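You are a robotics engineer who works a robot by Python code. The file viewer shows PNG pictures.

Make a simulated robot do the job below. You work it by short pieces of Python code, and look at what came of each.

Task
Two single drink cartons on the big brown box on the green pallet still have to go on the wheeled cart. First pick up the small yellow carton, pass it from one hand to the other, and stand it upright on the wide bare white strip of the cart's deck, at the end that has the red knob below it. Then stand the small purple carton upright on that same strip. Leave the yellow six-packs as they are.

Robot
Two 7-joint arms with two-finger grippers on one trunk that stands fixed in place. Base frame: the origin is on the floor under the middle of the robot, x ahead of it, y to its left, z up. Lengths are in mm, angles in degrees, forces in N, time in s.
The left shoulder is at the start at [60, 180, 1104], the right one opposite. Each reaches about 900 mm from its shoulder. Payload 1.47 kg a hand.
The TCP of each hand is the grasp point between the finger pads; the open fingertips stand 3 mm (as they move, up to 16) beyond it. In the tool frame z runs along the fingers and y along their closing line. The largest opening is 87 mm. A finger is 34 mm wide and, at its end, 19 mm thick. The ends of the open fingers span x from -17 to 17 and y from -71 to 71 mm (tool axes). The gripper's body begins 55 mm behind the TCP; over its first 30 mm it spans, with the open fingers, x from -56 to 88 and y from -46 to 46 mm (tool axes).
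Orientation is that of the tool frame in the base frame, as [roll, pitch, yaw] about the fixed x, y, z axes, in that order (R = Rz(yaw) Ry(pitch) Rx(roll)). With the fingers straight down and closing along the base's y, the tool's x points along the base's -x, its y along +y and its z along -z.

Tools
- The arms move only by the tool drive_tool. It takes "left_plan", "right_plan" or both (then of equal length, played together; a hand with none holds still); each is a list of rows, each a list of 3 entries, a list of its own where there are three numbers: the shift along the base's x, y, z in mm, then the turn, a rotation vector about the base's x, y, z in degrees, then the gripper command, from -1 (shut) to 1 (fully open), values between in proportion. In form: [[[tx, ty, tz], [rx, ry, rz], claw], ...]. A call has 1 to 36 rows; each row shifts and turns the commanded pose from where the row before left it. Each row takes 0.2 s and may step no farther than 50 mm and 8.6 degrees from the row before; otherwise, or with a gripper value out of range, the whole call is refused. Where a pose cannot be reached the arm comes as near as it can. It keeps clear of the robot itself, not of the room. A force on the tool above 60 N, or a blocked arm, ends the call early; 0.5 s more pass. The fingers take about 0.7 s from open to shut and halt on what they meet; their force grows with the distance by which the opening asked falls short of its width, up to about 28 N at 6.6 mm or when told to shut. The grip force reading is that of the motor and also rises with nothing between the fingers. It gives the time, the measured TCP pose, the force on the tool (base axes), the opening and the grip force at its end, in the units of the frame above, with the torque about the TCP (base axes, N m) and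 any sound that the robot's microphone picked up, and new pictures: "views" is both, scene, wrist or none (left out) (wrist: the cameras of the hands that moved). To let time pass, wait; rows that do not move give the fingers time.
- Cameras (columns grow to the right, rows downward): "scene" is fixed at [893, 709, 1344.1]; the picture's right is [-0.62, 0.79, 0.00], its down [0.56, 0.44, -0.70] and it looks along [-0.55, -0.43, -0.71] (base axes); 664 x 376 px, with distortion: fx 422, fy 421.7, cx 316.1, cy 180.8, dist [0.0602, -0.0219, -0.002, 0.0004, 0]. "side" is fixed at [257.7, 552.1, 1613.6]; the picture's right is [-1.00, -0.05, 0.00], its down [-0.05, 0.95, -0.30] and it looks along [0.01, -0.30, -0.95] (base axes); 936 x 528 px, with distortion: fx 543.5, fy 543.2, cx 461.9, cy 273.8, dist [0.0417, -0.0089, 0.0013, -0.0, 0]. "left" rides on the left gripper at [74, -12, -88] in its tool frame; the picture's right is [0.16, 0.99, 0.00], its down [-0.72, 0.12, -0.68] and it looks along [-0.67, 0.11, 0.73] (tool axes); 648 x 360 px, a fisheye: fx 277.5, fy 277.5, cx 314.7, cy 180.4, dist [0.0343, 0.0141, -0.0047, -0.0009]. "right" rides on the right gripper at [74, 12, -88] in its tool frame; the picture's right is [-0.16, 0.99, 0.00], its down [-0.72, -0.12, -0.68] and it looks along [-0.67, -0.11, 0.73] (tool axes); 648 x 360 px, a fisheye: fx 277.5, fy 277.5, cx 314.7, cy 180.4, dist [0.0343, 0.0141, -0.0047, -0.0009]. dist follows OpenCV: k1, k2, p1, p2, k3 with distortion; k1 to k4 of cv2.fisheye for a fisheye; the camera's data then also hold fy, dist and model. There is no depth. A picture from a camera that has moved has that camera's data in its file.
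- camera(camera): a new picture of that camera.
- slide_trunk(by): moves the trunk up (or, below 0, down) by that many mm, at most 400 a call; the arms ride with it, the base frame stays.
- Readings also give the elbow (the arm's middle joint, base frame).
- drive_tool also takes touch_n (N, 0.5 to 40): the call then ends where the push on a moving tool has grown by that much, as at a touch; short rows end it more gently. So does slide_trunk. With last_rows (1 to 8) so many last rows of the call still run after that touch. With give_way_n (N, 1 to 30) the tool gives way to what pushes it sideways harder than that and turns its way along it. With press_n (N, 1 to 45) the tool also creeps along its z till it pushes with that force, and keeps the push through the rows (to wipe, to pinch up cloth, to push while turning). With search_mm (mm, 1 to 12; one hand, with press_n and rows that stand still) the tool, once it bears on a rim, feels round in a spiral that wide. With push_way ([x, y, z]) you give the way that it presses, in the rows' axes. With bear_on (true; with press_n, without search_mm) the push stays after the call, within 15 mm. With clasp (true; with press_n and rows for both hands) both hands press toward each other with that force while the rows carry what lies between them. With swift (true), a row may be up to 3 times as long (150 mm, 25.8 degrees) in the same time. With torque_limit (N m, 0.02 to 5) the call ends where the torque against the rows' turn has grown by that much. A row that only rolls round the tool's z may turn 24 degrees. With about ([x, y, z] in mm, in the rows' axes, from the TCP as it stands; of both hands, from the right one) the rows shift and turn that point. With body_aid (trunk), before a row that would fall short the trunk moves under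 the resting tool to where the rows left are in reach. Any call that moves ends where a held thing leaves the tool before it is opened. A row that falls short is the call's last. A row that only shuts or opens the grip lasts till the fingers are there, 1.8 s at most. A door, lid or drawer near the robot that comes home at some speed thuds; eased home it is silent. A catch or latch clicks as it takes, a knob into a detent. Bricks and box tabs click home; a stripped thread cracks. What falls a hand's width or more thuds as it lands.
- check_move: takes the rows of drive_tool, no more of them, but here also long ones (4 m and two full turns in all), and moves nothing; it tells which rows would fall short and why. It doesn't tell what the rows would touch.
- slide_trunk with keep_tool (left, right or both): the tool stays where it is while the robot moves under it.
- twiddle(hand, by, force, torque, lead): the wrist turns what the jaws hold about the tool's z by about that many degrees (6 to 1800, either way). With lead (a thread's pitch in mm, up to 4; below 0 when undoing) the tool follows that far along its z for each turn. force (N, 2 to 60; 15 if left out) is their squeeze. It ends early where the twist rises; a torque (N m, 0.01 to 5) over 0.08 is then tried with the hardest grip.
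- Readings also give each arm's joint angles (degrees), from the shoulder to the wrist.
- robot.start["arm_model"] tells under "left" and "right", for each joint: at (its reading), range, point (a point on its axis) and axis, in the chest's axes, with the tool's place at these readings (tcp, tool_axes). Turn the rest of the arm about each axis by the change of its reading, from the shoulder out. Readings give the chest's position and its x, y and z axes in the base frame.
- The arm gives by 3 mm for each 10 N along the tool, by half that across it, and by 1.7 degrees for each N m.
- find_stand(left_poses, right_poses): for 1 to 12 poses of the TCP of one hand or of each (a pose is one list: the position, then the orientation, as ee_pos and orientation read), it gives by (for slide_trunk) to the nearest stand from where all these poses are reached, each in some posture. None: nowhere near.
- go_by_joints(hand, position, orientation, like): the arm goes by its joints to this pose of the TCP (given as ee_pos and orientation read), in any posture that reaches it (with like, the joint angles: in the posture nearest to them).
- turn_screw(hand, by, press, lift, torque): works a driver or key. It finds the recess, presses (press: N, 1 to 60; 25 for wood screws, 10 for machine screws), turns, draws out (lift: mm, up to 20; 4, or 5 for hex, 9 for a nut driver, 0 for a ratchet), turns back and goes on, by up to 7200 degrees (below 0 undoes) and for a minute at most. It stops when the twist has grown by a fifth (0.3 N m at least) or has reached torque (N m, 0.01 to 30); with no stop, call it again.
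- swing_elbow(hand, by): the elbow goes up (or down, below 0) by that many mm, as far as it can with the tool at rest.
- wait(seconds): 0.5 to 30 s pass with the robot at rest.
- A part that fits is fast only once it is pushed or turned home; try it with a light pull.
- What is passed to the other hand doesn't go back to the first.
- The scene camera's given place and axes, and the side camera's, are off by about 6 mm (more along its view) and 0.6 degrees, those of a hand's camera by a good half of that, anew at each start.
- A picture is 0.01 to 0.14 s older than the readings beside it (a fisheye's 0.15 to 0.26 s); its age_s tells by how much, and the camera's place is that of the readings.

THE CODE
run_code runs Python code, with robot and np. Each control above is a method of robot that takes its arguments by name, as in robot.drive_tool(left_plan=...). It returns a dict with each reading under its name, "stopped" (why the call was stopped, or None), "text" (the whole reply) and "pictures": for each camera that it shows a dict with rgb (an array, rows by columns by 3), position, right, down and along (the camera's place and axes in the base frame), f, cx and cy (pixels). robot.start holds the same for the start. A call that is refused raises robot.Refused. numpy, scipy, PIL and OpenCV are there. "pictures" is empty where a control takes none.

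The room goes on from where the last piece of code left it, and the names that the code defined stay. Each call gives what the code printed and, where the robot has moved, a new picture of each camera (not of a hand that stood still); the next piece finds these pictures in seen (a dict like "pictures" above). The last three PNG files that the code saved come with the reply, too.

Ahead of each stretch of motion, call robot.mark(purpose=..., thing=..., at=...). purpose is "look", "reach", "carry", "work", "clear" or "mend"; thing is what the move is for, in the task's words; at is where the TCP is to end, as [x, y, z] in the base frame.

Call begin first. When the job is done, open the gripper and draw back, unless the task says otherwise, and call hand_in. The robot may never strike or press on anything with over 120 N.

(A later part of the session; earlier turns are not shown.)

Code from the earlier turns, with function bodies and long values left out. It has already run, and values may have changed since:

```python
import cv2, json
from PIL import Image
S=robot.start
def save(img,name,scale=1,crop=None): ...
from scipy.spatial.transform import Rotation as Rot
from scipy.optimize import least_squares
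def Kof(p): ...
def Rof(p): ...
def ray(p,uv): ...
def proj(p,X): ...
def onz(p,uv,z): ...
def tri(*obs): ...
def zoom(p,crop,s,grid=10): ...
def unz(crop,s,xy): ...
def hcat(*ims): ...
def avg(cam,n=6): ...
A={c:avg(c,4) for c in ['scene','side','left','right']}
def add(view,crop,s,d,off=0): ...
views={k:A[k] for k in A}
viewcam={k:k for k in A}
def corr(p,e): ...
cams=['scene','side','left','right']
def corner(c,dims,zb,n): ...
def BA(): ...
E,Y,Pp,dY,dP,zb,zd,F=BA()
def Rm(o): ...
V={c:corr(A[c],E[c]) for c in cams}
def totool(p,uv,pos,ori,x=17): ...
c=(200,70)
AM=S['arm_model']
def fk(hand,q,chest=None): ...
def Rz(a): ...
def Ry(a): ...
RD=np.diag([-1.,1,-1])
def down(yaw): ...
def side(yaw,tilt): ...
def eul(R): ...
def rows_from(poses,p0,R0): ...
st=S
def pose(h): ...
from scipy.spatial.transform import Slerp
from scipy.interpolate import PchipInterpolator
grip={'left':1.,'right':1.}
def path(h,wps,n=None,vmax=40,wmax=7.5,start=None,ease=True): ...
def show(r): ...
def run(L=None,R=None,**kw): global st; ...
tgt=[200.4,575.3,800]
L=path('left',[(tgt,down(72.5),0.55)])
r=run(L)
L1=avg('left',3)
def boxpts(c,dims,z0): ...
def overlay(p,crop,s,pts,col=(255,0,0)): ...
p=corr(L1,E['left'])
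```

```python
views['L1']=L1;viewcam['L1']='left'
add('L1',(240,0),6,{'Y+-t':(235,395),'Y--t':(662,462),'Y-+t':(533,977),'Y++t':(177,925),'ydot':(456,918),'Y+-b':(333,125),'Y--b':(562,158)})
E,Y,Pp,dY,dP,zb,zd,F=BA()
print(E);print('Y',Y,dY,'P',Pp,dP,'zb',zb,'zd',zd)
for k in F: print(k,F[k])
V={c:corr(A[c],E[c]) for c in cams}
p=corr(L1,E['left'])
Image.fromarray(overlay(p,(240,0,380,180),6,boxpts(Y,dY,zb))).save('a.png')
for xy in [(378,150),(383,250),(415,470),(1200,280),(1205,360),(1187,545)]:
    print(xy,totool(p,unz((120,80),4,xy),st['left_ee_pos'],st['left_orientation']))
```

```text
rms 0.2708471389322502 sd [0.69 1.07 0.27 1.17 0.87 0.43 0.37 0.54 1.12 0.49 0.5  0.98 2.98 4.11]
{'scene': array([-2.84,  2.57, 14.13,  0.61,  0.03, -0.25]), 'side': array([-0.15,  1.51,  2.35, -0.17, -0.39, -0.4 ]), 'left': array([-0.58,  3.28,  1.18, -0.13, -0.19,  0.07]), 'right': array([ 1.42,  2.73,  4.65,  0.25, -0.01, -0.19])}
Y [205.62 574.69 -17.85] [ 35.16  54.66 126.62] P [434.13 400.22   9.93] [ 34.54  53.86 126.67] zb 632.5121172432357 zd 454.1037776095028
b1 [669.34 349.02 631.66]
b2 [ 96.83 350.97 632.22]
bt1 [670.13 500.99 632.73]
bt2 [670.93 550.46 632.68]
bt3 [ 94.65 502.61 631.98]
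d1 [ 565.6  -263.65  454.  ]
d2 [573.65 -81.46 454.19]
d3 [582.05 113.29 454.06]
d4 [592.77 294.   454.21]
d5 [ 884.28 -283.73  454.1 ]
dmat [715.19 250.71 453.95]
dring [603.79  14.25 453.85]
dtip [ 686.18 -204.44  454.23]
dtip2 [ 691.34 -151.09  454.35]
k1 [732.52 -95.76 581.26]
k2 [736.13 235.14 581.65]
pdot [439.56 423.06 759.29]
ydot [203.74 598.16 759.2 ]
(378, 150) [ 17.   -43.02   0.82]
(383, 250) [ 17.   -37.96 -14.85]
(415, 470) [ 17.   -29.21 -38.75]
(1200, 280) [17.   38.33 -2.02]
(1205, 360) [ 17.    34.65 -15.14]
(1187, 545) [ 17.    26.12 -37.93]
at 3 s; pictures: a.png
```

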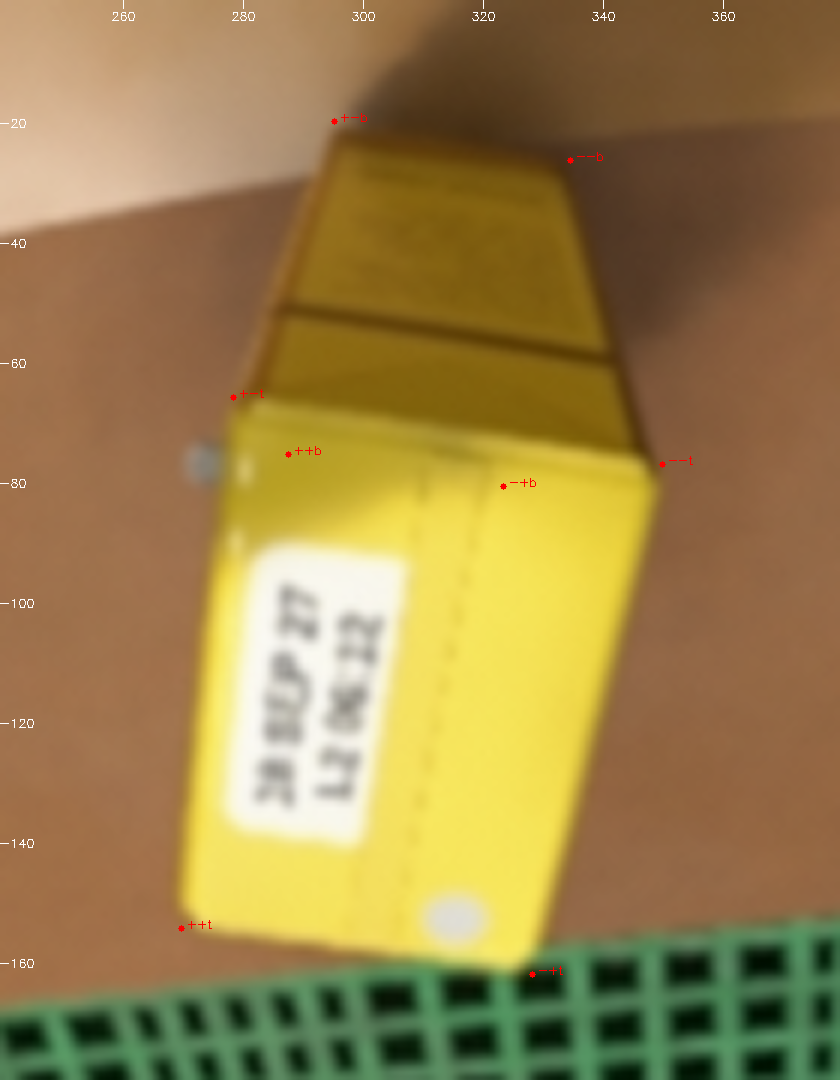

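```python
yc=np.array([204.3,575.0]);ya=72.2
v=np.array([np.cos(np.radians(ya)),np.sin(np.radians(ya))])
g=np.r_[yc+3*v,745.5]
robot.mark(purpose='reach',thing='small yellow carton',at=g.tolist())
r=run(path('left',[(g,down(ya),0.4)],n=5))
print(g)
```

```text
t 4.4 stopped None
left [205.4, 578.6, 745.1] [-179.7, 0.1, -108.1] F [0.1, 0.3, -0.1] M [0.03, 0.0, 0.0] gap 63.1 3.3 q [62.0, 40.3, -11.7, 111.6, 5.7, 9.8, -3.2] elbow [174.3, 489.6, 1261.4]
right [532.6, 12.3, 912.8] [-180.0, 0.1, 179.9] F [0.0, 0.2, 0.3] M [0.02, 0.0, -0.01] gap 86.8 0.1 q [-26.3, 50.3, -7.3, 99.3, -20.6, 39.9, 38.2] elbow [335.5, -127.7, 1341.0]
chest [30.2, -0.3, 1103.3] {"left joints allow a turn about the tool's z of": [240.0, -230.0]}
[205.22 577.86 745.5 ]
at 4 s; pictures: scene, left, side
```

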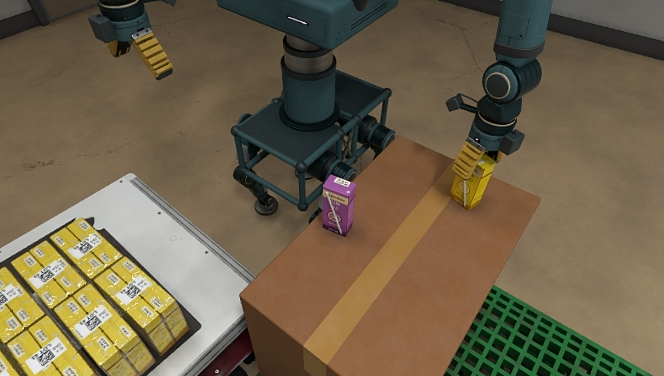

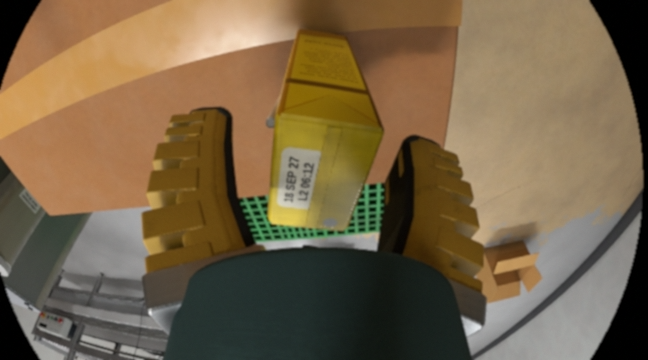

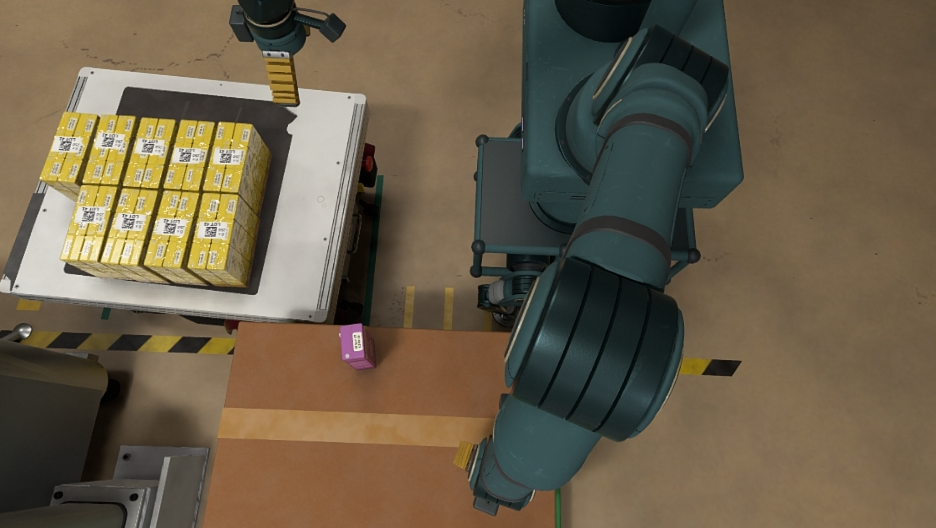

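```python
L2=avg('left',3); stL2=st
Image.fromarray(overlay(corr(L2,E['left']),(240,10,400,250),5,boxpts(Y,dY,zb))).save('a.png')
def setgrip(h,*gs):
    global st
    r=robot.drive_tool(**{h+'_plan':[[[0,0,0],[0,0,0],g] for g in gs]}); st=r; grip[h]=gs[-1]; show(r); return r
r=setgrip('left',-0.42)
```

```text
t 6.0 stopped None
left [205.8, 577.3, 745.4] [-179.7, 0.1, -108.1] F [0.7, -0.9, 3.2] M [-0.05, 0.1, 0.0] gap 31.1 25.2 q [62.0, 40.2, -11.8, 111.7, 5.7, 9.9, -3.2] elbow [179.9, 486.9, 1264.1]
right [532.6, 12.1, 912.7] [-180.0, 0.1, 179.9] F [0.6, -0.1, 0.4] M [0.03, -0.04, -0.03] gap 86.8 0.1 q [-26.3, 50.3, -7.3, 99.3, -20.6, 39.9, 38.2] elbow [333.1, -124.3, 1338.1]
chest [30.2, -0.4, 1103.3] {'left_mean force': [-0.02, -0.04, 2.45], 'right_mean force': [-0.05, 0.06, 0.12], "left joints allow a turn about the tool's z of": [240.0, -230.0]}
at 6 s; pictures: scene, left, side, a.png
```

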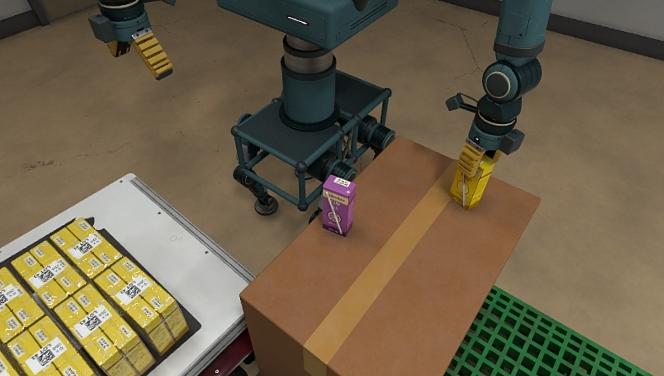

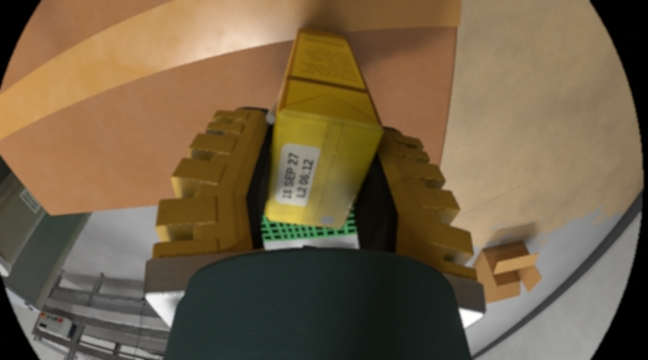

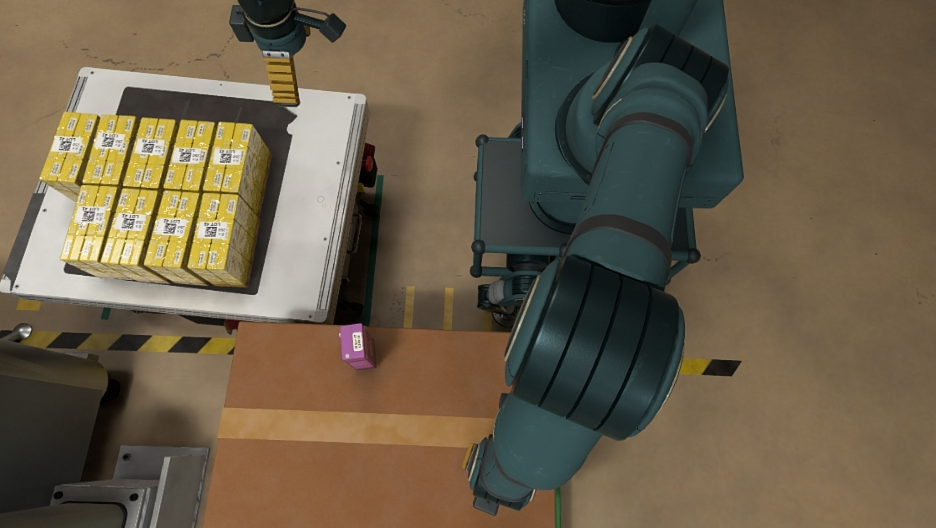

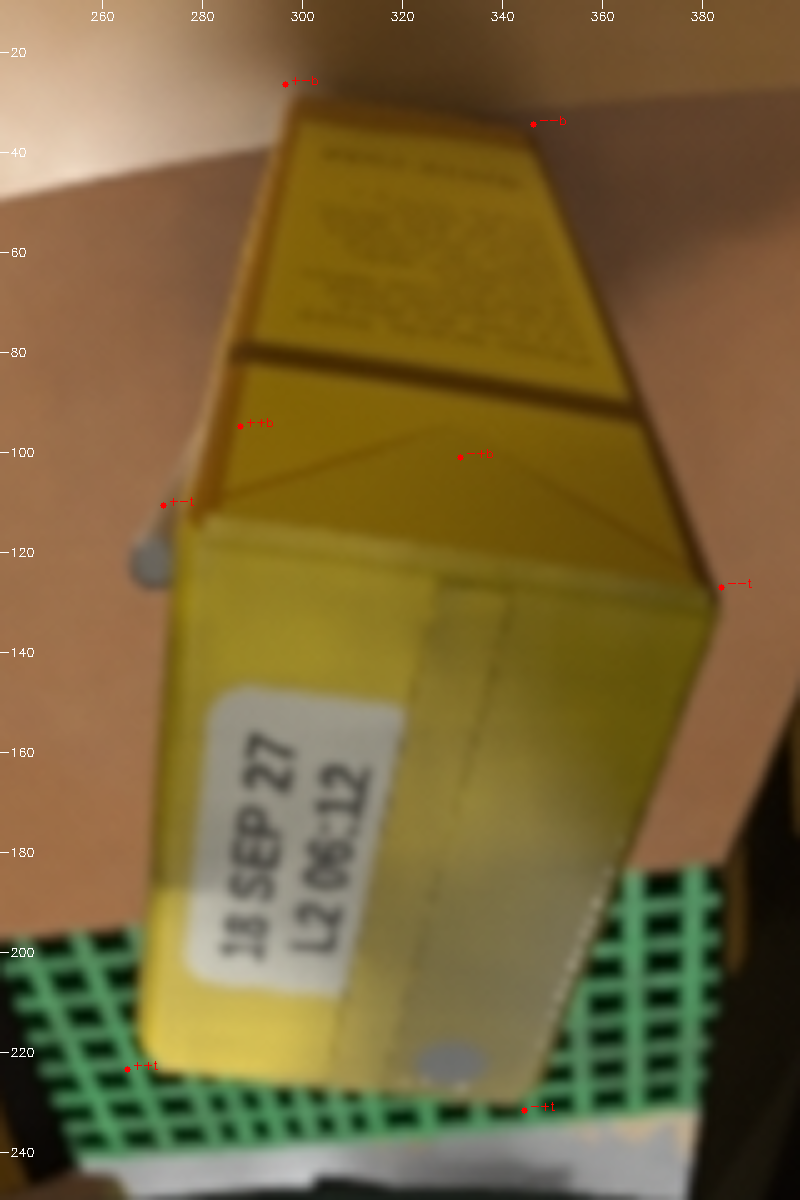

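```python
from scipy.spatial import cKDTree
L3=avg('left',3); stL3=st
pL,RL=pose('left')
# carton frame in the left tool
Rc0=Rz(-17.85); c0=np.array([204.6,575.2,zb+63.3])
cL=RL.T@(c0-pL); RcL=RL.T@Rc0; print('carton in left tool',cL)
def boxcloud(lo,hi,s=6):
    g=np.stack(np.meshgrid(*[np.linspace(a,b,max(2,int((b-a)/s)+1)) for a,b in zip(lo,hi)],indexing='ij'),-1)
    m=np.zeros(g.shape[:3],bool);m[[0,-1]]=1;m[:,[0,-1]]=1;m[:,:,[0,-1]]=1
    return g[m]
def handcloud(gap):
    w=gap/2;o=w+28
    return np.vstack([boxcloud((-17,w,-55),(17,max(o,46),16)),boxcloud((-17,-max(o,46),-55),(17,-w,16)),boxcloud((-56,-46,-130),(40,46,-55)),boxcloud((40,-28,-125),(100,28,-78)),boxcloud((-55,-55,-250),(55,55,-130))])
CART=boxcloud((-17.5,-27.3,-63.3),(21,27.3,63.3))
def T(c,p,R): return c@R.T+p
def dist(a,b): return cKDTree(a).query(b)[0].min()
ENV={'box':boxcloud((95,349,400),(670,705,zb),10),'deck':boxcloud((527,-285,390),(1200,312,zd),10),'packs':boxcloud((730,-100,zd),(1100,237,582),10),'purple':T(CART,np.r_[Pp[:2],zb+63.3],Rz(Pp[2]))}
HY=30
Hl=np.array([603,100,720.])
RLh=Rz(HY-72.15)@RL
Lp=path('left',[((208,573,795),Rz(-1)@RL,-.42),((325,345,815),Rz(-20)@RL,-.42),((520,205,785),Rz(-36)@RL,-.42),(Hl,RLh,-.42)],vmax=40)
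ch=Hl+RLh@cL
a=np.array([np.cos(np.radians(HY)),np.sin(np.radians(HY)),0])
RS=side(HY,12)
gS=ch-8*a+[0,0,5]
pre=gS-100*RS[:,2]
Rp=path('right',[(pre,RS,.5)],n=len(Lp)-3); Rp+= [Rp[-1]]*3
print(len(Lp),ch,gS,pre)
for (p,R,g),(q,Q,h) in zip(Lp,Rp):
    l=np.vstack([T(handcloud(33),p,R),T(CART,p+R@cL,R@RcL)]);rr=T(handcloud(43.5*(h+1)),q,Q)
    print(p,q,'LR %.0f'%dist(l,rr),{k:(int(dist(e,l)),int(dist(e,rr))) for k,e in ENV.items()})
lr=rows_from(Lp,*pose('left'));rr=rows_from(Rp,*pose('right'))
print(max(np.linalg.norm(x[0]) for x in lr+rr),max(np.linalg.norm(x[1]) for x in lr+rr))
print(robot.check_move(left_plan=lr,right_plan=rr)['text'])
```

```text
carton in left tool [ 2.46  0.75 49.58]
20 [600.7   99.25 670.41] [593.77  95.25 675.41] [509.06  46.34 696.2 ]
[206.07 576.77 764.21] [531.99  12.99 907.08] LR 499 {'box': (18, 370), 'deck': (434, 435), 'packs': (599, 357), 'purple': (207, 325)}
[207.71 573.57 793.69] [530.77  14.77 895.83] LR 488 {'box': (48, 361), 'deck': (445, 422), 'packs': (602, 347), 'purple': (205, 320)}
[212.97 561.64 800.47] [529.24  16.99 881.77] LR 473 {'box': (55, 351), 'deck': (440, 405), 'packs': (594, 334), 'purple': (195, 313)}
[224.27 534.99 805.44] [527.71  19.22 867.71] LR 440 {'box': (60, 340), 'deck': (423, 389), 'packs': (574, 322), 'purple': (173, 307)}
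[240.39 498.16 809.24] [526.18  21.44 853.66] LR 398 {'box': (63, 330), 'deck': (400, 373), 'packs': (546, 310), 'purple': (144, 301)}
[260.03 455.81 811.98] [524.65  23.66 839.6 ] LR 350 {'box': (66, 321), 'deck': (374, 358), 'packs': (510, 299), 'purple': (112, 296)}
[281.92 412.6  813.77] [523.12  25.89 825.54] LR 302 {'box': (68, 311), 'deck': (345, 343), 'packs': (472, 288), 'purple': (93, 292)}
[304.78 373.2  814.74] [521.6   28.11 811.48] LR 259 {'box': (69, 302), 'deck': (320, 328), 'packs': (436, 278), 'purple': (80, 288)}
[327.37 342.22 814.99] [520.07  30.33 797.42] LR 226 {'box': (69, 294), 'deck': (301, 314), 'packs': (405, 268), 'purple': (66, 285)}
[353.35 317.67 813.82] [518.54  32.56 783.36] LR 201 {'box': (68, 285), 'deck': (284, 300), 'packs': (374, 257), 'purple': (59, 283)}
[384.12 295.59 810.92] [517.01  34.78 769.31] LR 176 {'box': (69, 278), 'deck': (267, 286), 'packs': (340, 247), 'purple': (55, 280)}
[417.59 274.96 806.54] [515.48  37.   755.25] LR 147 {'box': (75, 271), 'deck': (251, 273), 'packs': (304, 237), 'purple': (63, 278)}
[451.63 254.77 800.94] [513.95  39.23 741.19] LR 116 {'box': (84, 264), 'deck': (237, 257), 'packs': (268, 228), 'purple': (75, 276)}
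[484.13 233.98 794.37] [512.43  41.45 727.13] LR 90 {'box': (98, 258), 'deck': (227, 234), 'packs': (235, 219), 'purple': (98, 274)}
[512.98 211.59 787.1 ] [510.9   43.67 713.07] LR 70 {'box': (115, 253), 'deck': (220, 210), 'packs': (206, 211), 'purple': (125, 272)}
[537.4  187.   777.78] [509.67  45.45 701.83] LR 53 {'box': (136, 249), 'deck': (210, 192), 'packs': (180, 205), 'purple': (156, 271)}
[559.89 160.97 763.18] [509.06  46.34 696.2 ] LR 53 {'box': (160, 247), 'deck': (196, 183), 'packs': (153, 203), 'purple': (190, 270)}
[580.58 133.79 744.75] [509.06  46.34 696.2 ] LR 56 {'box': (186, 247), 'deck': (177, 183), 'packs': (127, 203), 'purple': (224, 270)}
[595.82 111.38 728.41] [509.06  46.34 696.2 ] LR 59 {'box': (205, 247), 'deck': (161, 183), 'packs': (107, 203), 'purple': (251, 270)}
[603. 100. 720.] [509.06  46.34 696.2 ] LR 60 {'box': (213, 247), 'deck': (153, 183), 'packs': (98, 203), 'purple': (265, 270)}
48.47056734978759 5.366392667043278
every row is in reach
at 6 s; pictures: scene, side
```

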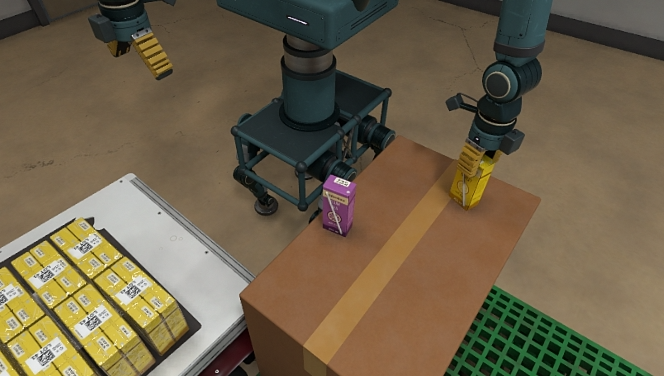

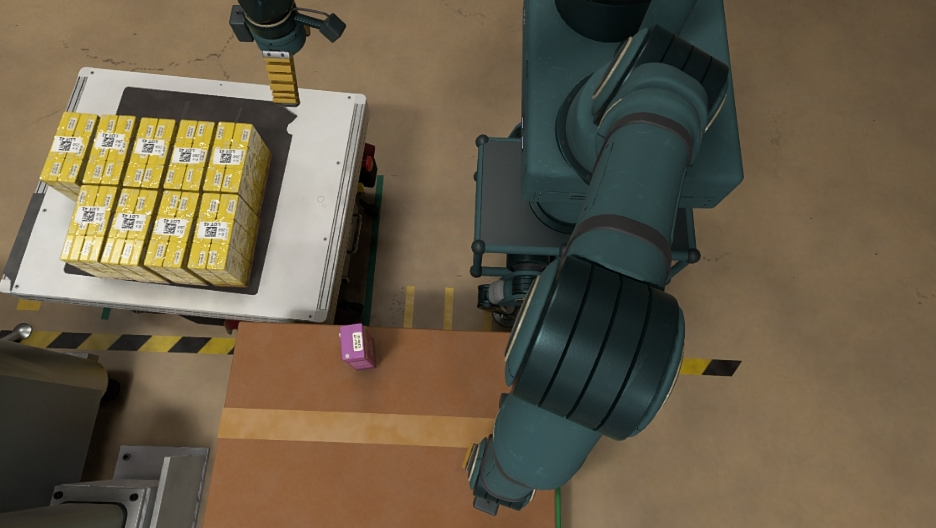

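```python
for xy in [(297,255),(298,712)]:
    o,d=ray(V['scene'],unz((435,135),10,xy));o=Rc0.T@(o-np.r_[Y[:2],zb]);d=Rc0.T@d;print('straw',o+d*(19.7-o[0])/d[0])
RS=side(HY,20)
gS=ch-16*a+[0,0,-12]
pre=gS-90*RS[:,2]
Rp=path('right',[(pre,RS,.5)],n=len(Lp)-3); Rp+= [Rp[-1]]*3
dm=min(dist(np.vstack([T(handcloud(33),p,R),T(CART,p+R@cL,R@RcL)]),T(handcloud(43.5*(h+1)),q,Q)) for (p,R,g),(q,Q,h) in zip(Lp,Rp))
ck=robot.check_move(left_plan=rows_from(Lp,*pose('left')),right_plan=rows_from(Rp,*pose('right')))['text']
print(dm,ck,gS,pre)
assert dm>45 and ck.startswith('every')
robot.mark(purpose='carry',thing='small yellow carton, to the right hand',at=Hl.tolist())
r=run(Lp,Rp)
```

```text
straw [ 19.7  -16.81 116.46]
straw [19.7  18.11 10.  ]
46.25696143797292 every row is in reach [586.84  91.25 658.41] [513.6   48.96 689.19]
t 8.1 stopped stopped in row 8 (left hand): the held thing left the tool; the commanded pose is now the measured one
left [301.0, 383.7, 814.3] [180.0, -0.1, -124.8] F [-0.6, -0.1, 0.1] M [0.01, -0.02, 0.0] gap 25.7 4.8 q [17.7, 33.6, -28.4, 136.5, 5.8, 0.0, 9.3] elbow [270.7, 361.3, 1340.9]
right [524.3, 29.4, 810.7] [174.6, 31.7, -169.3] F [0.4, 0.1, 0.1] M [-0.01, 0.0, -0.01] gap 77.3 1.5 q [-50.1, 69.2, -35.9, 117.7, -22.1, -24.1, 45.8] elbow [303.0, 27.2, 1287.8]
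chest [29.8, 0.0, 1103.4] {"left joints allow a turn about the tool's z of": [350.0, -320.0], "right joints allow a turn about the tool's z of": [290.0, -100.0], 'stopped in row 8 (left hand)': 'the held thing left the tool; the commanded pose is now the measured one'}
at 8 s; pictures: scene, right, left, side
```

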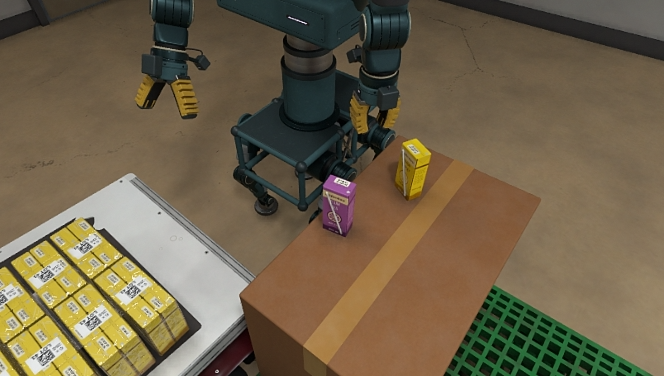

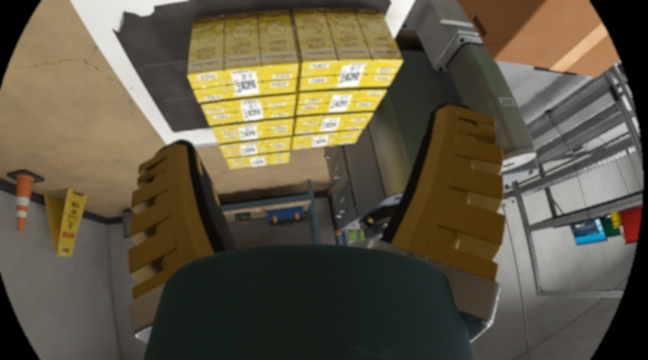

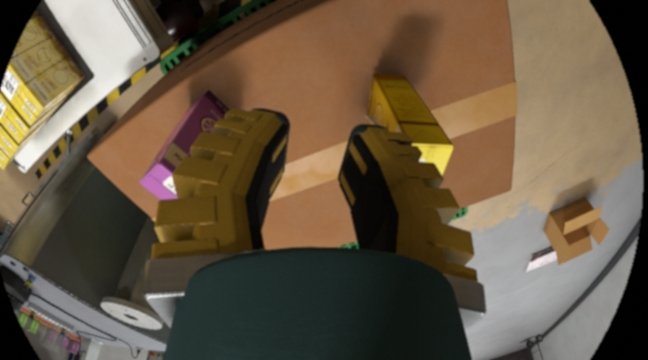

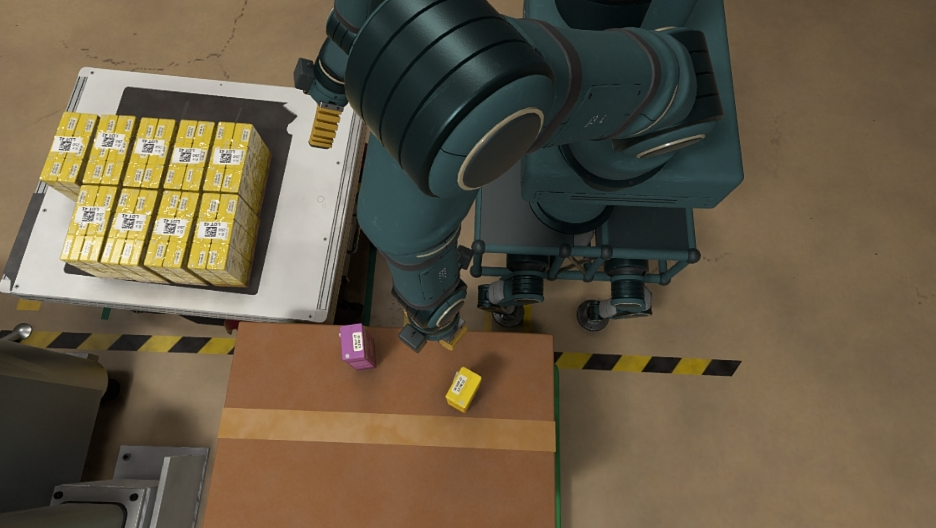

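```python
print(r['text'])
B={c:avg(c,4) for c in cams}; stB=st
Image.fromarray(zoom(L3,(130,20,510,330),4,20)).save('a.png')
Image.fromarray(zoom(B['left'],(130,20,510,330),4,20)).save('b.png')
Image.fromarray(hcat(zoom(B['scene'],(335,70,445,210),7),zoom(B['side'],(420,340,510,430),9))).save('c.png')
```

```text
t: 8.1
left_ee_pos: [301.0, 383.7, 814.3]
left_orientation: [180.0, -0.1, -124.8]
left_contact_force: [-0.6, -0.1, 0.1]
left_moment: [0.01, -0.02, 0.0]
left_finger_gap: 25.7
left_finger_force: 4.8
left_joint angles: [17.7, 33.6, -28.4, 136.5, 5.8, 0.0, 9.3]
left_elbow: [270.7, 361.3, 1340.9]
right_ee_pos: [524.3, 29.4, 810.7]
right_orientation: [174.6, 31.7, -169.3]
right_contact_force: [0.4, 0.1, 0.1]
right_moment: [-0.01, 0.0, -0.01]
right_finger_gap: 77.3
right_finger_force: 1.5
right_joint angles: [-50.1, 69.2, -35.9, 117.7, -22.1, -24.1, 45.8]
right_elbow: [303.0, 27.2, 1287.8]
left joints allow a turn about the tool's z of: [350.0, -320.0]
right joints allow a turn about the tool's z of: [290.0, -100.0]
trunk travel left (down, up): [-104.0, 126.0]
chest position: [29.8, 0.0, 1103.4]
chest axes: [[1.0, -0.0001, 0.0004], [0.0001, 1.0, -0.0003], [-0.0004, 0.0003, 1.0]]
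stopped in row 8 (left hand): the held thing left the tool; the commanded pose is now the measured one
at 8 s; pictures: a.png, b.png, c.png
```

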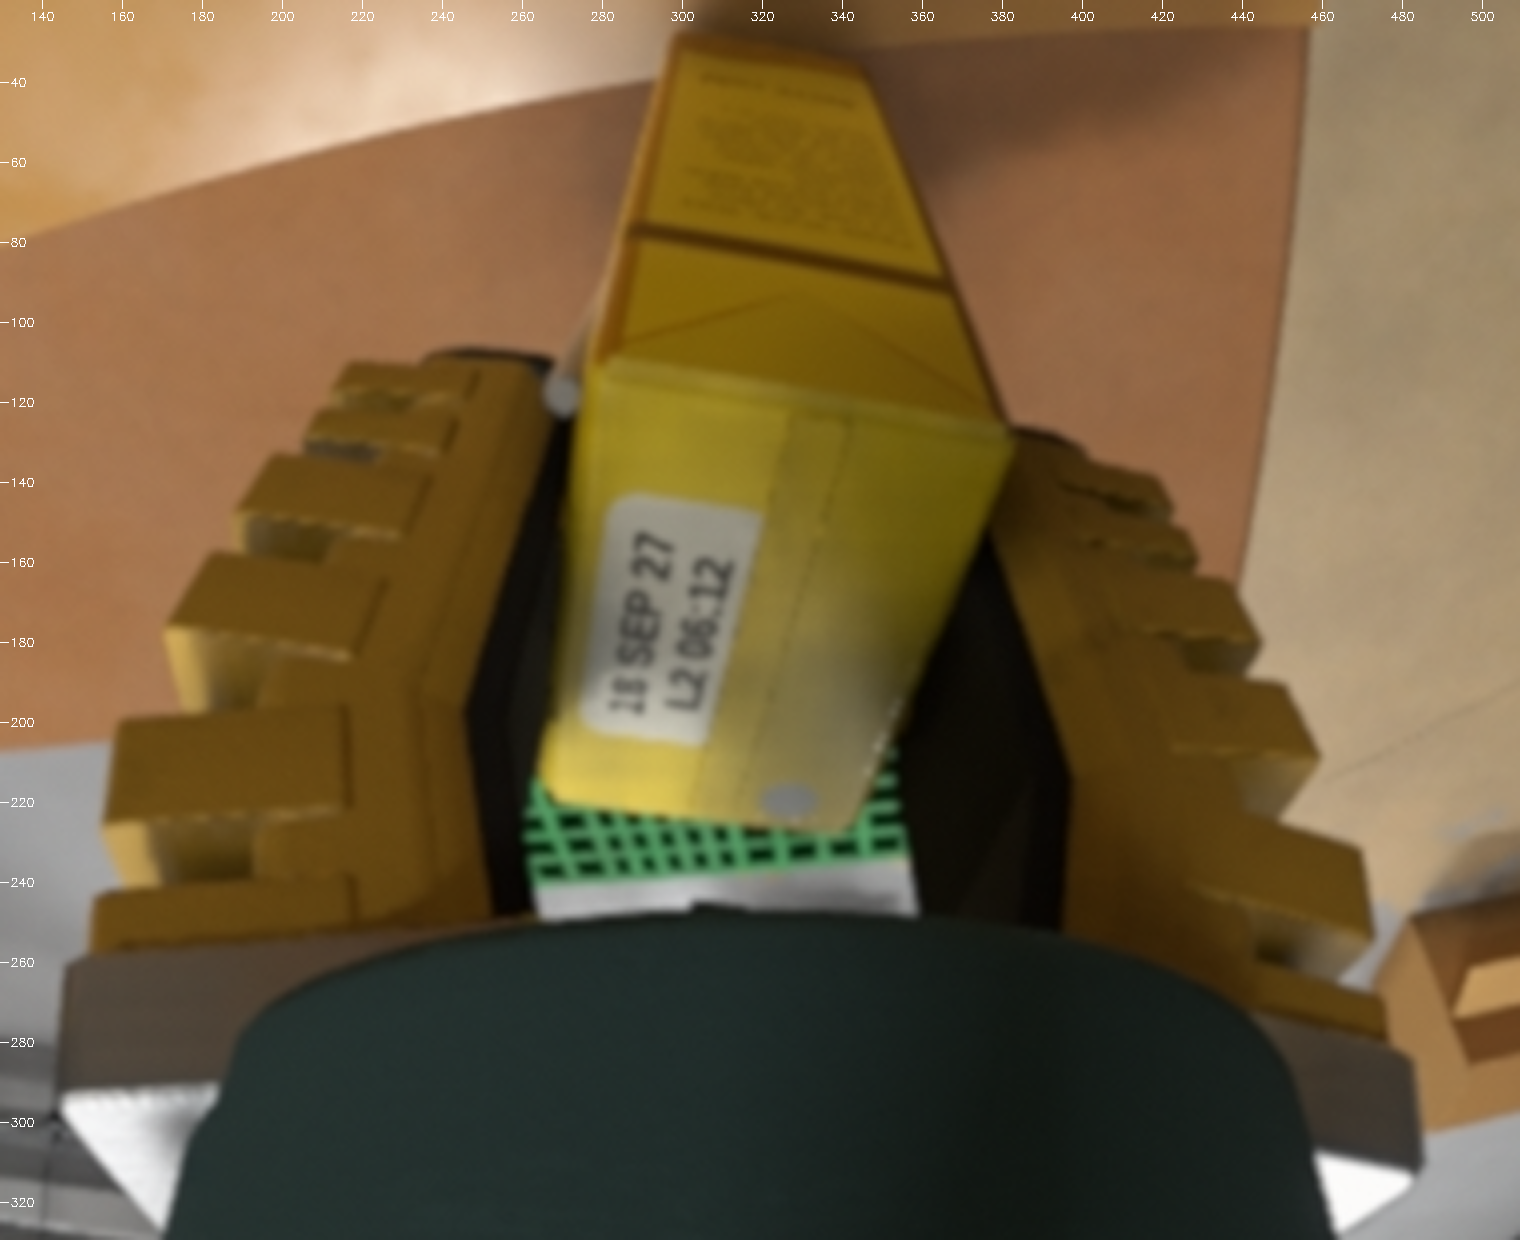

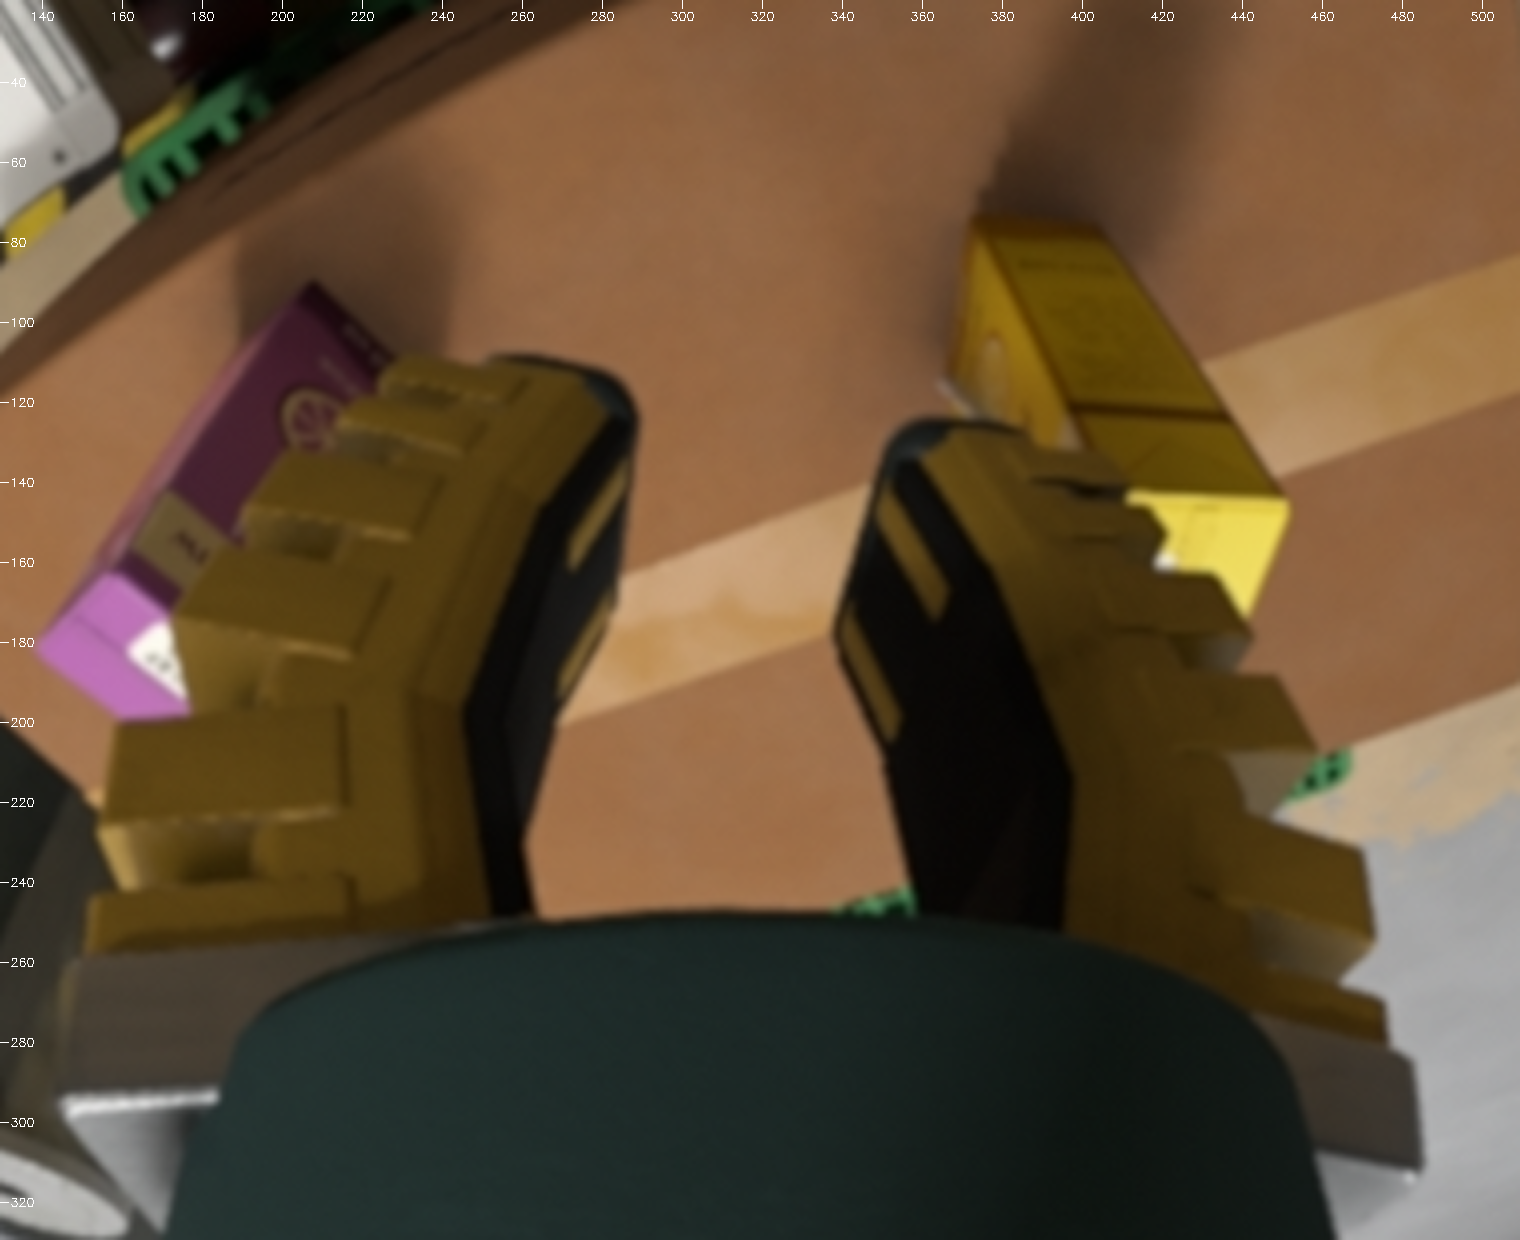

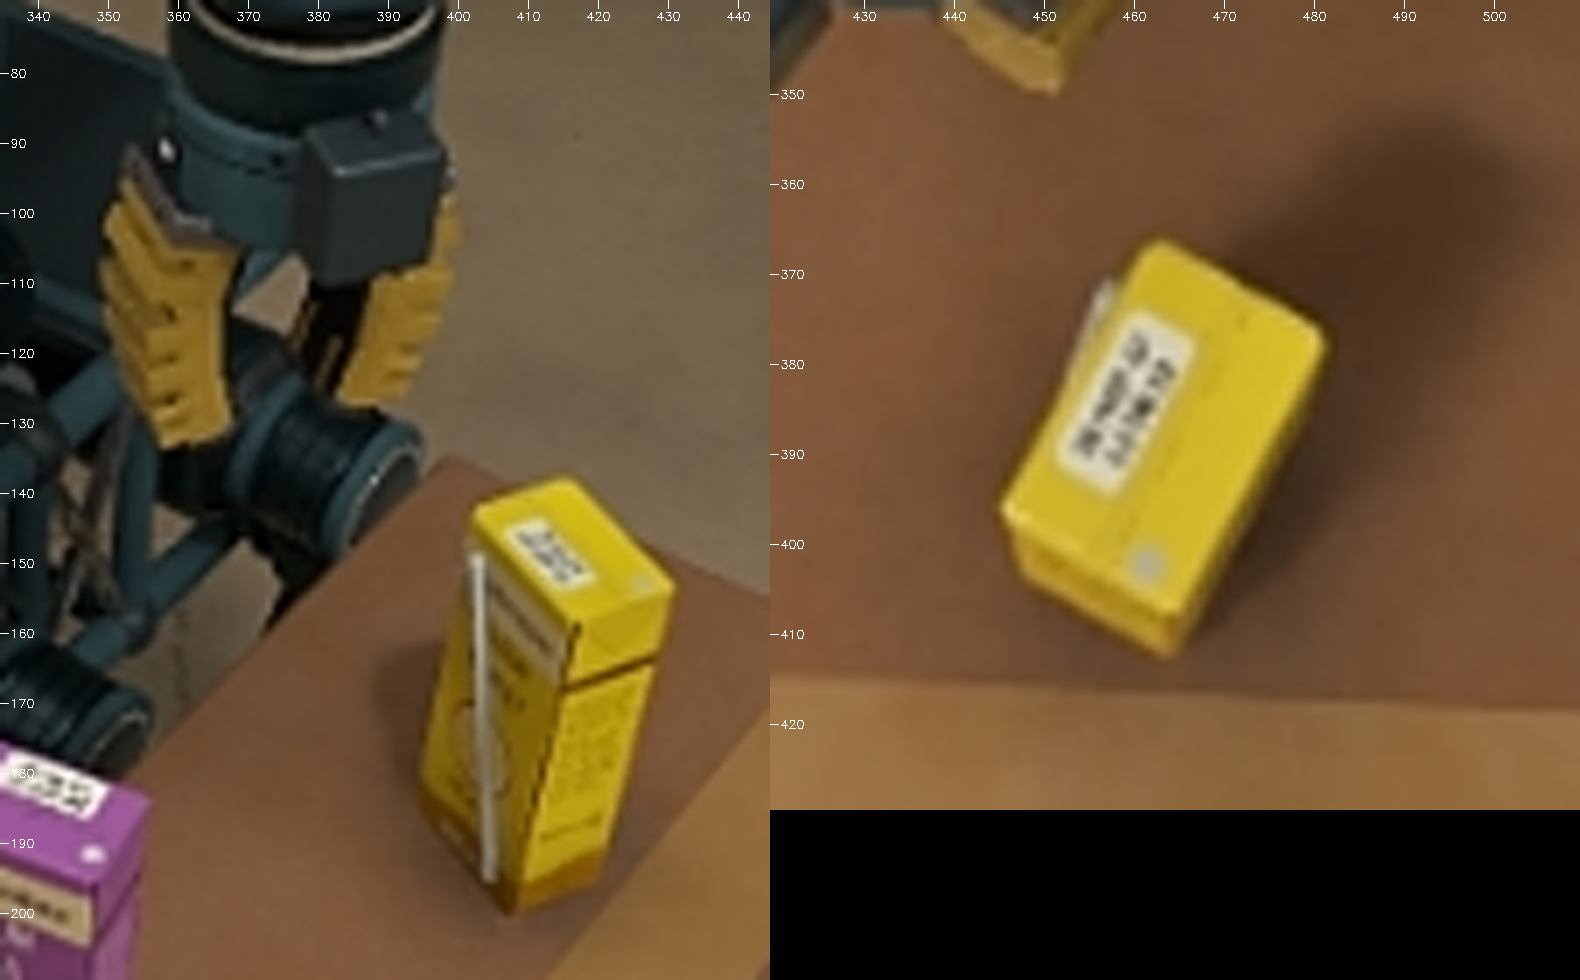

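```python
# refine calibration with the close view and the fingers' symmetry
views['L2']=L2;viewcam['L2']='left'
add('L2',(240,10),5,{'Y+-t':(178,510),'Y--t':(727,590),'Y-+t':(530,1105),'Y++t':(135,1068),'ydot':(450,1064),'Y+-b':(288,93),'Y--b':(532,133)})
E,Y,Pp,dY,dP,zb,zd,F=BA()
print(E);print('Y',Y,dY,'P',Pp,dP,'zb',zb,'zd',zd)
V={c:corr(A[c],E[c]) for c in cams}
p=corr(B['left'],E['left'])
for xy in [(615,410),(540,515),(463,712),(490,915),(915,455),(995,570),(1073,778),(1063,930)]:
    print(xy,totool(p,unz((130,20),4,xy),st['left_ee_pos'],st['left_orientation']))
def fitstand(ob,x0,dims,z0):
    def res(x): return np.concatenate([proj(p,corner(x,dims,z0,'Y'+n))[0]-uv for p,n,uv in ob])
    s=least_squares(res,x0);return s.x,np.sqrt(np.mean(s.fun**2))
def O(p,crop,s,d,off=0): return [(p,n,unz(crop,s,(xy[0]-off,xy[1]))) for n,xy in d.items()]
o1=O(V['scene'],(335,70),7,{'+-t':(468,510),'--t':(568,473),'-+t':(679,585),'++t':(577,622),'+-b':(416,805),'++b':(510,917),'-+b':(602,880)})
o2=O(V['side'],(420,340),9,{'+-t':(1150,232),'--t':(1332,335),'-+t':(1180,620),'++t':(995,512)},770)
o3=O(p,(130,20),4,{'+-t':(1118,488),'--t':(1293,500),'+-b':(972,212),'--b':(1100,223)})
for o in (o1,o2,o3,o1+o2+o3): print(fitstand(o,[250,470,-27],dY,zb))
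Y2=fitstand(o1+o2+o3,[250,470,-27],dY,zb)[0]
```

```text
rms 0.33557656086922016 sd [0.65 0.91 0.21 0.99 0.86 0.43 0.25 0.37 0.99 0.48 0.46 0.82 2.53 3.51]
{'scene': array([-2.28,  1.48, 16.5 ,  0.65,  0.  , -0.17]), 'side': array([-0.2 ,  0.24,  4.08, -0.06, -0.39, -0.35]), 'left': array([-1.27,  3.56,  0.27, -0.11, -0.37, -0.02]), 'right': array([ 2.77,  1.91,  4.91,  0.2 , -0.11, -0.22])}
Y [205.39 574.58 -17.81] [ 34.92  54.3  125.7 ] P [433.46 400.81   9.96] [ 34.48  53.71 126.13] zb 634.0612419497368 zd 455.09142720249145
(615, 410) [ 17.   -15.31   2.13]
(540, 515) [ 17.   -20.03 -15.75]
(463, 712) [ 17.   -22.34 -38.45]
(490, 915) [ 17.   -18.22 -54.08]
(915, 455) [17.   14.06  1.62]
(995, 570) [ 17.    19.15 -15.17]
(1073, 778) [ 17.    21.03 -38.59]
(1063, 930) [ 17.    17.45 -51.84]
(array([254.34, 463.79, -25.98]), np.float64(0.17518805353022962))
(array([255.17, 463.95, -26.81]), np.float64(0.2442373461779379))
(array([255.18, 464.74, -28.13]), np.float64(0.9067196275368121))
(array([254.9 , 464.5 , -27.34]), np.float64(0.5948440349248019))
at 8 s; pictures: none, as the robot has not moved
```

```python
grip['left']=-.42; grip['right']=77.3/43.5-1.03
yc=np.array([254.6,464.8]);ya=62.8
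g=np.r_[yc,724.5]
robot.mark(purpose='mend',thing='small yellow carton (slipped, take it again)',at=g.tolist())
L=path('left',[((272,436,812),down(60),0.5),(np.r_[yc,793],down(ya),0.5),(g,down(ya),0.5)],n=10)
L=[(p,R,0.5) for p,R,_ in L]
for x in L: print(x[0])
r=run(L)
```

```text
[297.   391.18 814.26]
[289.15 405.64 813.93]
[279.58 422.8  813.06]
[270.11 439.22 811.47]
[258.77 458.   802.68]
[254.6  464.8  789.74]
[254.6  464.8  773.74]
[254.6 464.8 753.6]
[254.6  464.8  734.77]
[254.6 464.8 724.5]
t 10.7 stopped None
left [252.9, 462.8, 723.2] [-179.9, 0.2, -117.3] F [-0.3, -0.1, 0.0] M [0.01, -0.05, 0.02] gap 66.7 3.3 q [46.2, 44.3, -15.6, 124.8, 2.3, -5.0, 4.4] elbow [247.8, 457.7, 1253.3]
right [524.4, 29.3, 810.3] [174.6, 31.6, -169.3] F [0.4, 0.2, 0.2] M [0.02, 0.02, 0.01] gap 77.3 1.9 q [-50.0, 69.2, -35.8, 117.6, -22.1, -24.0, 45.8] elbow [303.0, 27.2, 1287.8]
chest [30.2, -0.2, 1103.3] {"left joints allow a turn about the tool's z of": [290.0, -260.0]}
at 11 s; pictures: scene, left, side
```

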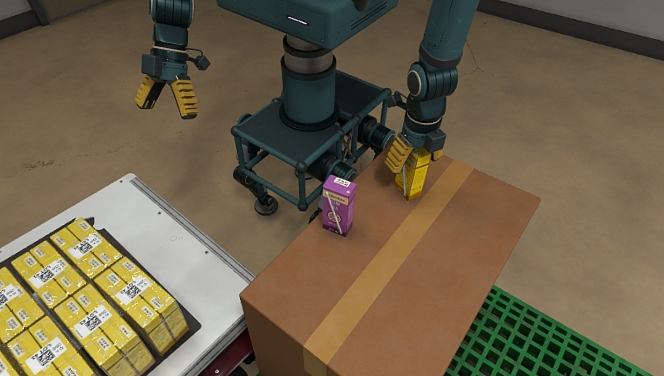

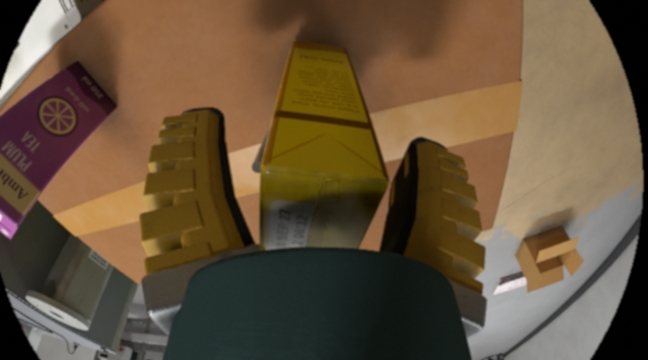

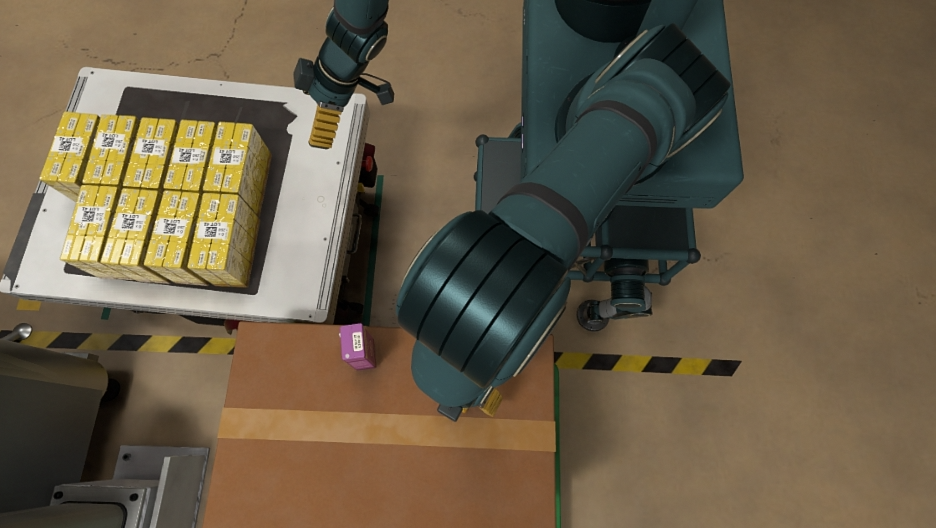

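```python
G0=avg('left',2)
r=setgrip('left',-1)
G1=avg('left',2); stG=st
pL,RL=pose('left')
robot.mark(purpose='mend',thing='small yellow carton (lift and check the grip)',at=(pL+[0,0,20]).tolist())
r=run(path('left',[(pL+[0,0,20],RL,-1)],n=3))
G2=avg('left',2)
r=robot.wait(seconds=1.5);st=r;show(r)
G3=avg('left',2)
c=(220,20,430,270)
Image.fromarray(np.vstack([hcat(zoom(G0,c,3,20),zoom(G1,c,3,20)),hcat(zoom(G2,c,3,20),zoom(G3,c,3,20))])).save('a.png')
```

```text
t 12.1 stopped None
left [252.8, 463.8, 724.2] [-179.9, 0.3, -117.3] F [0.7, -0.4, -0.4] M [0.01, 0.05, 0.02] gap 36.3 29.3 q [46.1, 44.2, -15.7, 124.9, 2.4, -5.0, 4.5] elbow [249.6, 457.2, 1251.1]
right [524.4, 29.3, 810.3] [174.6, 31.6, -169.3] F [-0.5, 0.3, -0.2] M [-0.02, -0.01, -0.05] gap 77.3 1.6 q [-50.1, 69.2, -35.8, 117.6, -22.0, -24.0, 45.8] elbow [303.0, 27.2, 1287.8]
chest [30.2, -0.3, 1103.3] {'left_mean force': [-0.03, -0.19, 0.13], 'right_mean force': [-0.06, 0.07, -0.15], "left joints allow a turn about the tool's z of": [290.0, -260.0]}
t 13.1 stopped None
left [253.3, 462.9, 745.5] [-179.9, 0.2, -117.3] F [0.2, 0.0, -3.0] M [-0.04, -0.01, 0.01] gap 35.8 28.9 q [44.6, 40.9, -16.7, 126.7, 2.5, -3.3, 4.4] elbow [239.0, 446.3, 1271.7]
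right [524.4, 29.3, 810.3] [174.6, 31.6, -169.3] F [0.6, 0.3, -0.8] M [-0.02, -0.02, 0.01] gap 77.3 1.7 q [-50.1, 69.2, -35.8, 117.6, -22.0, -24.0, 45.8] elbow [303.0, 27.2, 1287.8]
chest [30.2, -0.3, 1103.3] {"left joints allow a turn about the tool's z of": [270.0, -260.0]}
t 14.6 stopped None
left [253.3, 463.1, 745.1] [-179.9, 0.2, -117.3] F [0.4, -0.5, -3.0] M [0.0, -0.02, -0.02] gap 35.8 28.2 q [44.6, 40.9, -16.7, 126.6, 2.5, -3.3, 4.4] elbow [239.0, 446.3, 1271.7]
right [524.5, 29.3, 810.3] [174.6, 31.6, -169.3] F [-0.1, 0.7, 0.1] M [0.01, 0.01, -0.01] gap 77.3 1.9 q [-50.1, 69.2, -35.8, 117.6, -22.0, -24.0, 45.8] elbow [303.0, 27.2, 1287.8]
chest [30.3, -0.2, 1103.3] {'left_mean force': [-0.05, -0.07, -2.42], 'right_mean force': [0.19, 0.09, -0.04]}
at 15 s; pictures: scene, left, side, a.png
```

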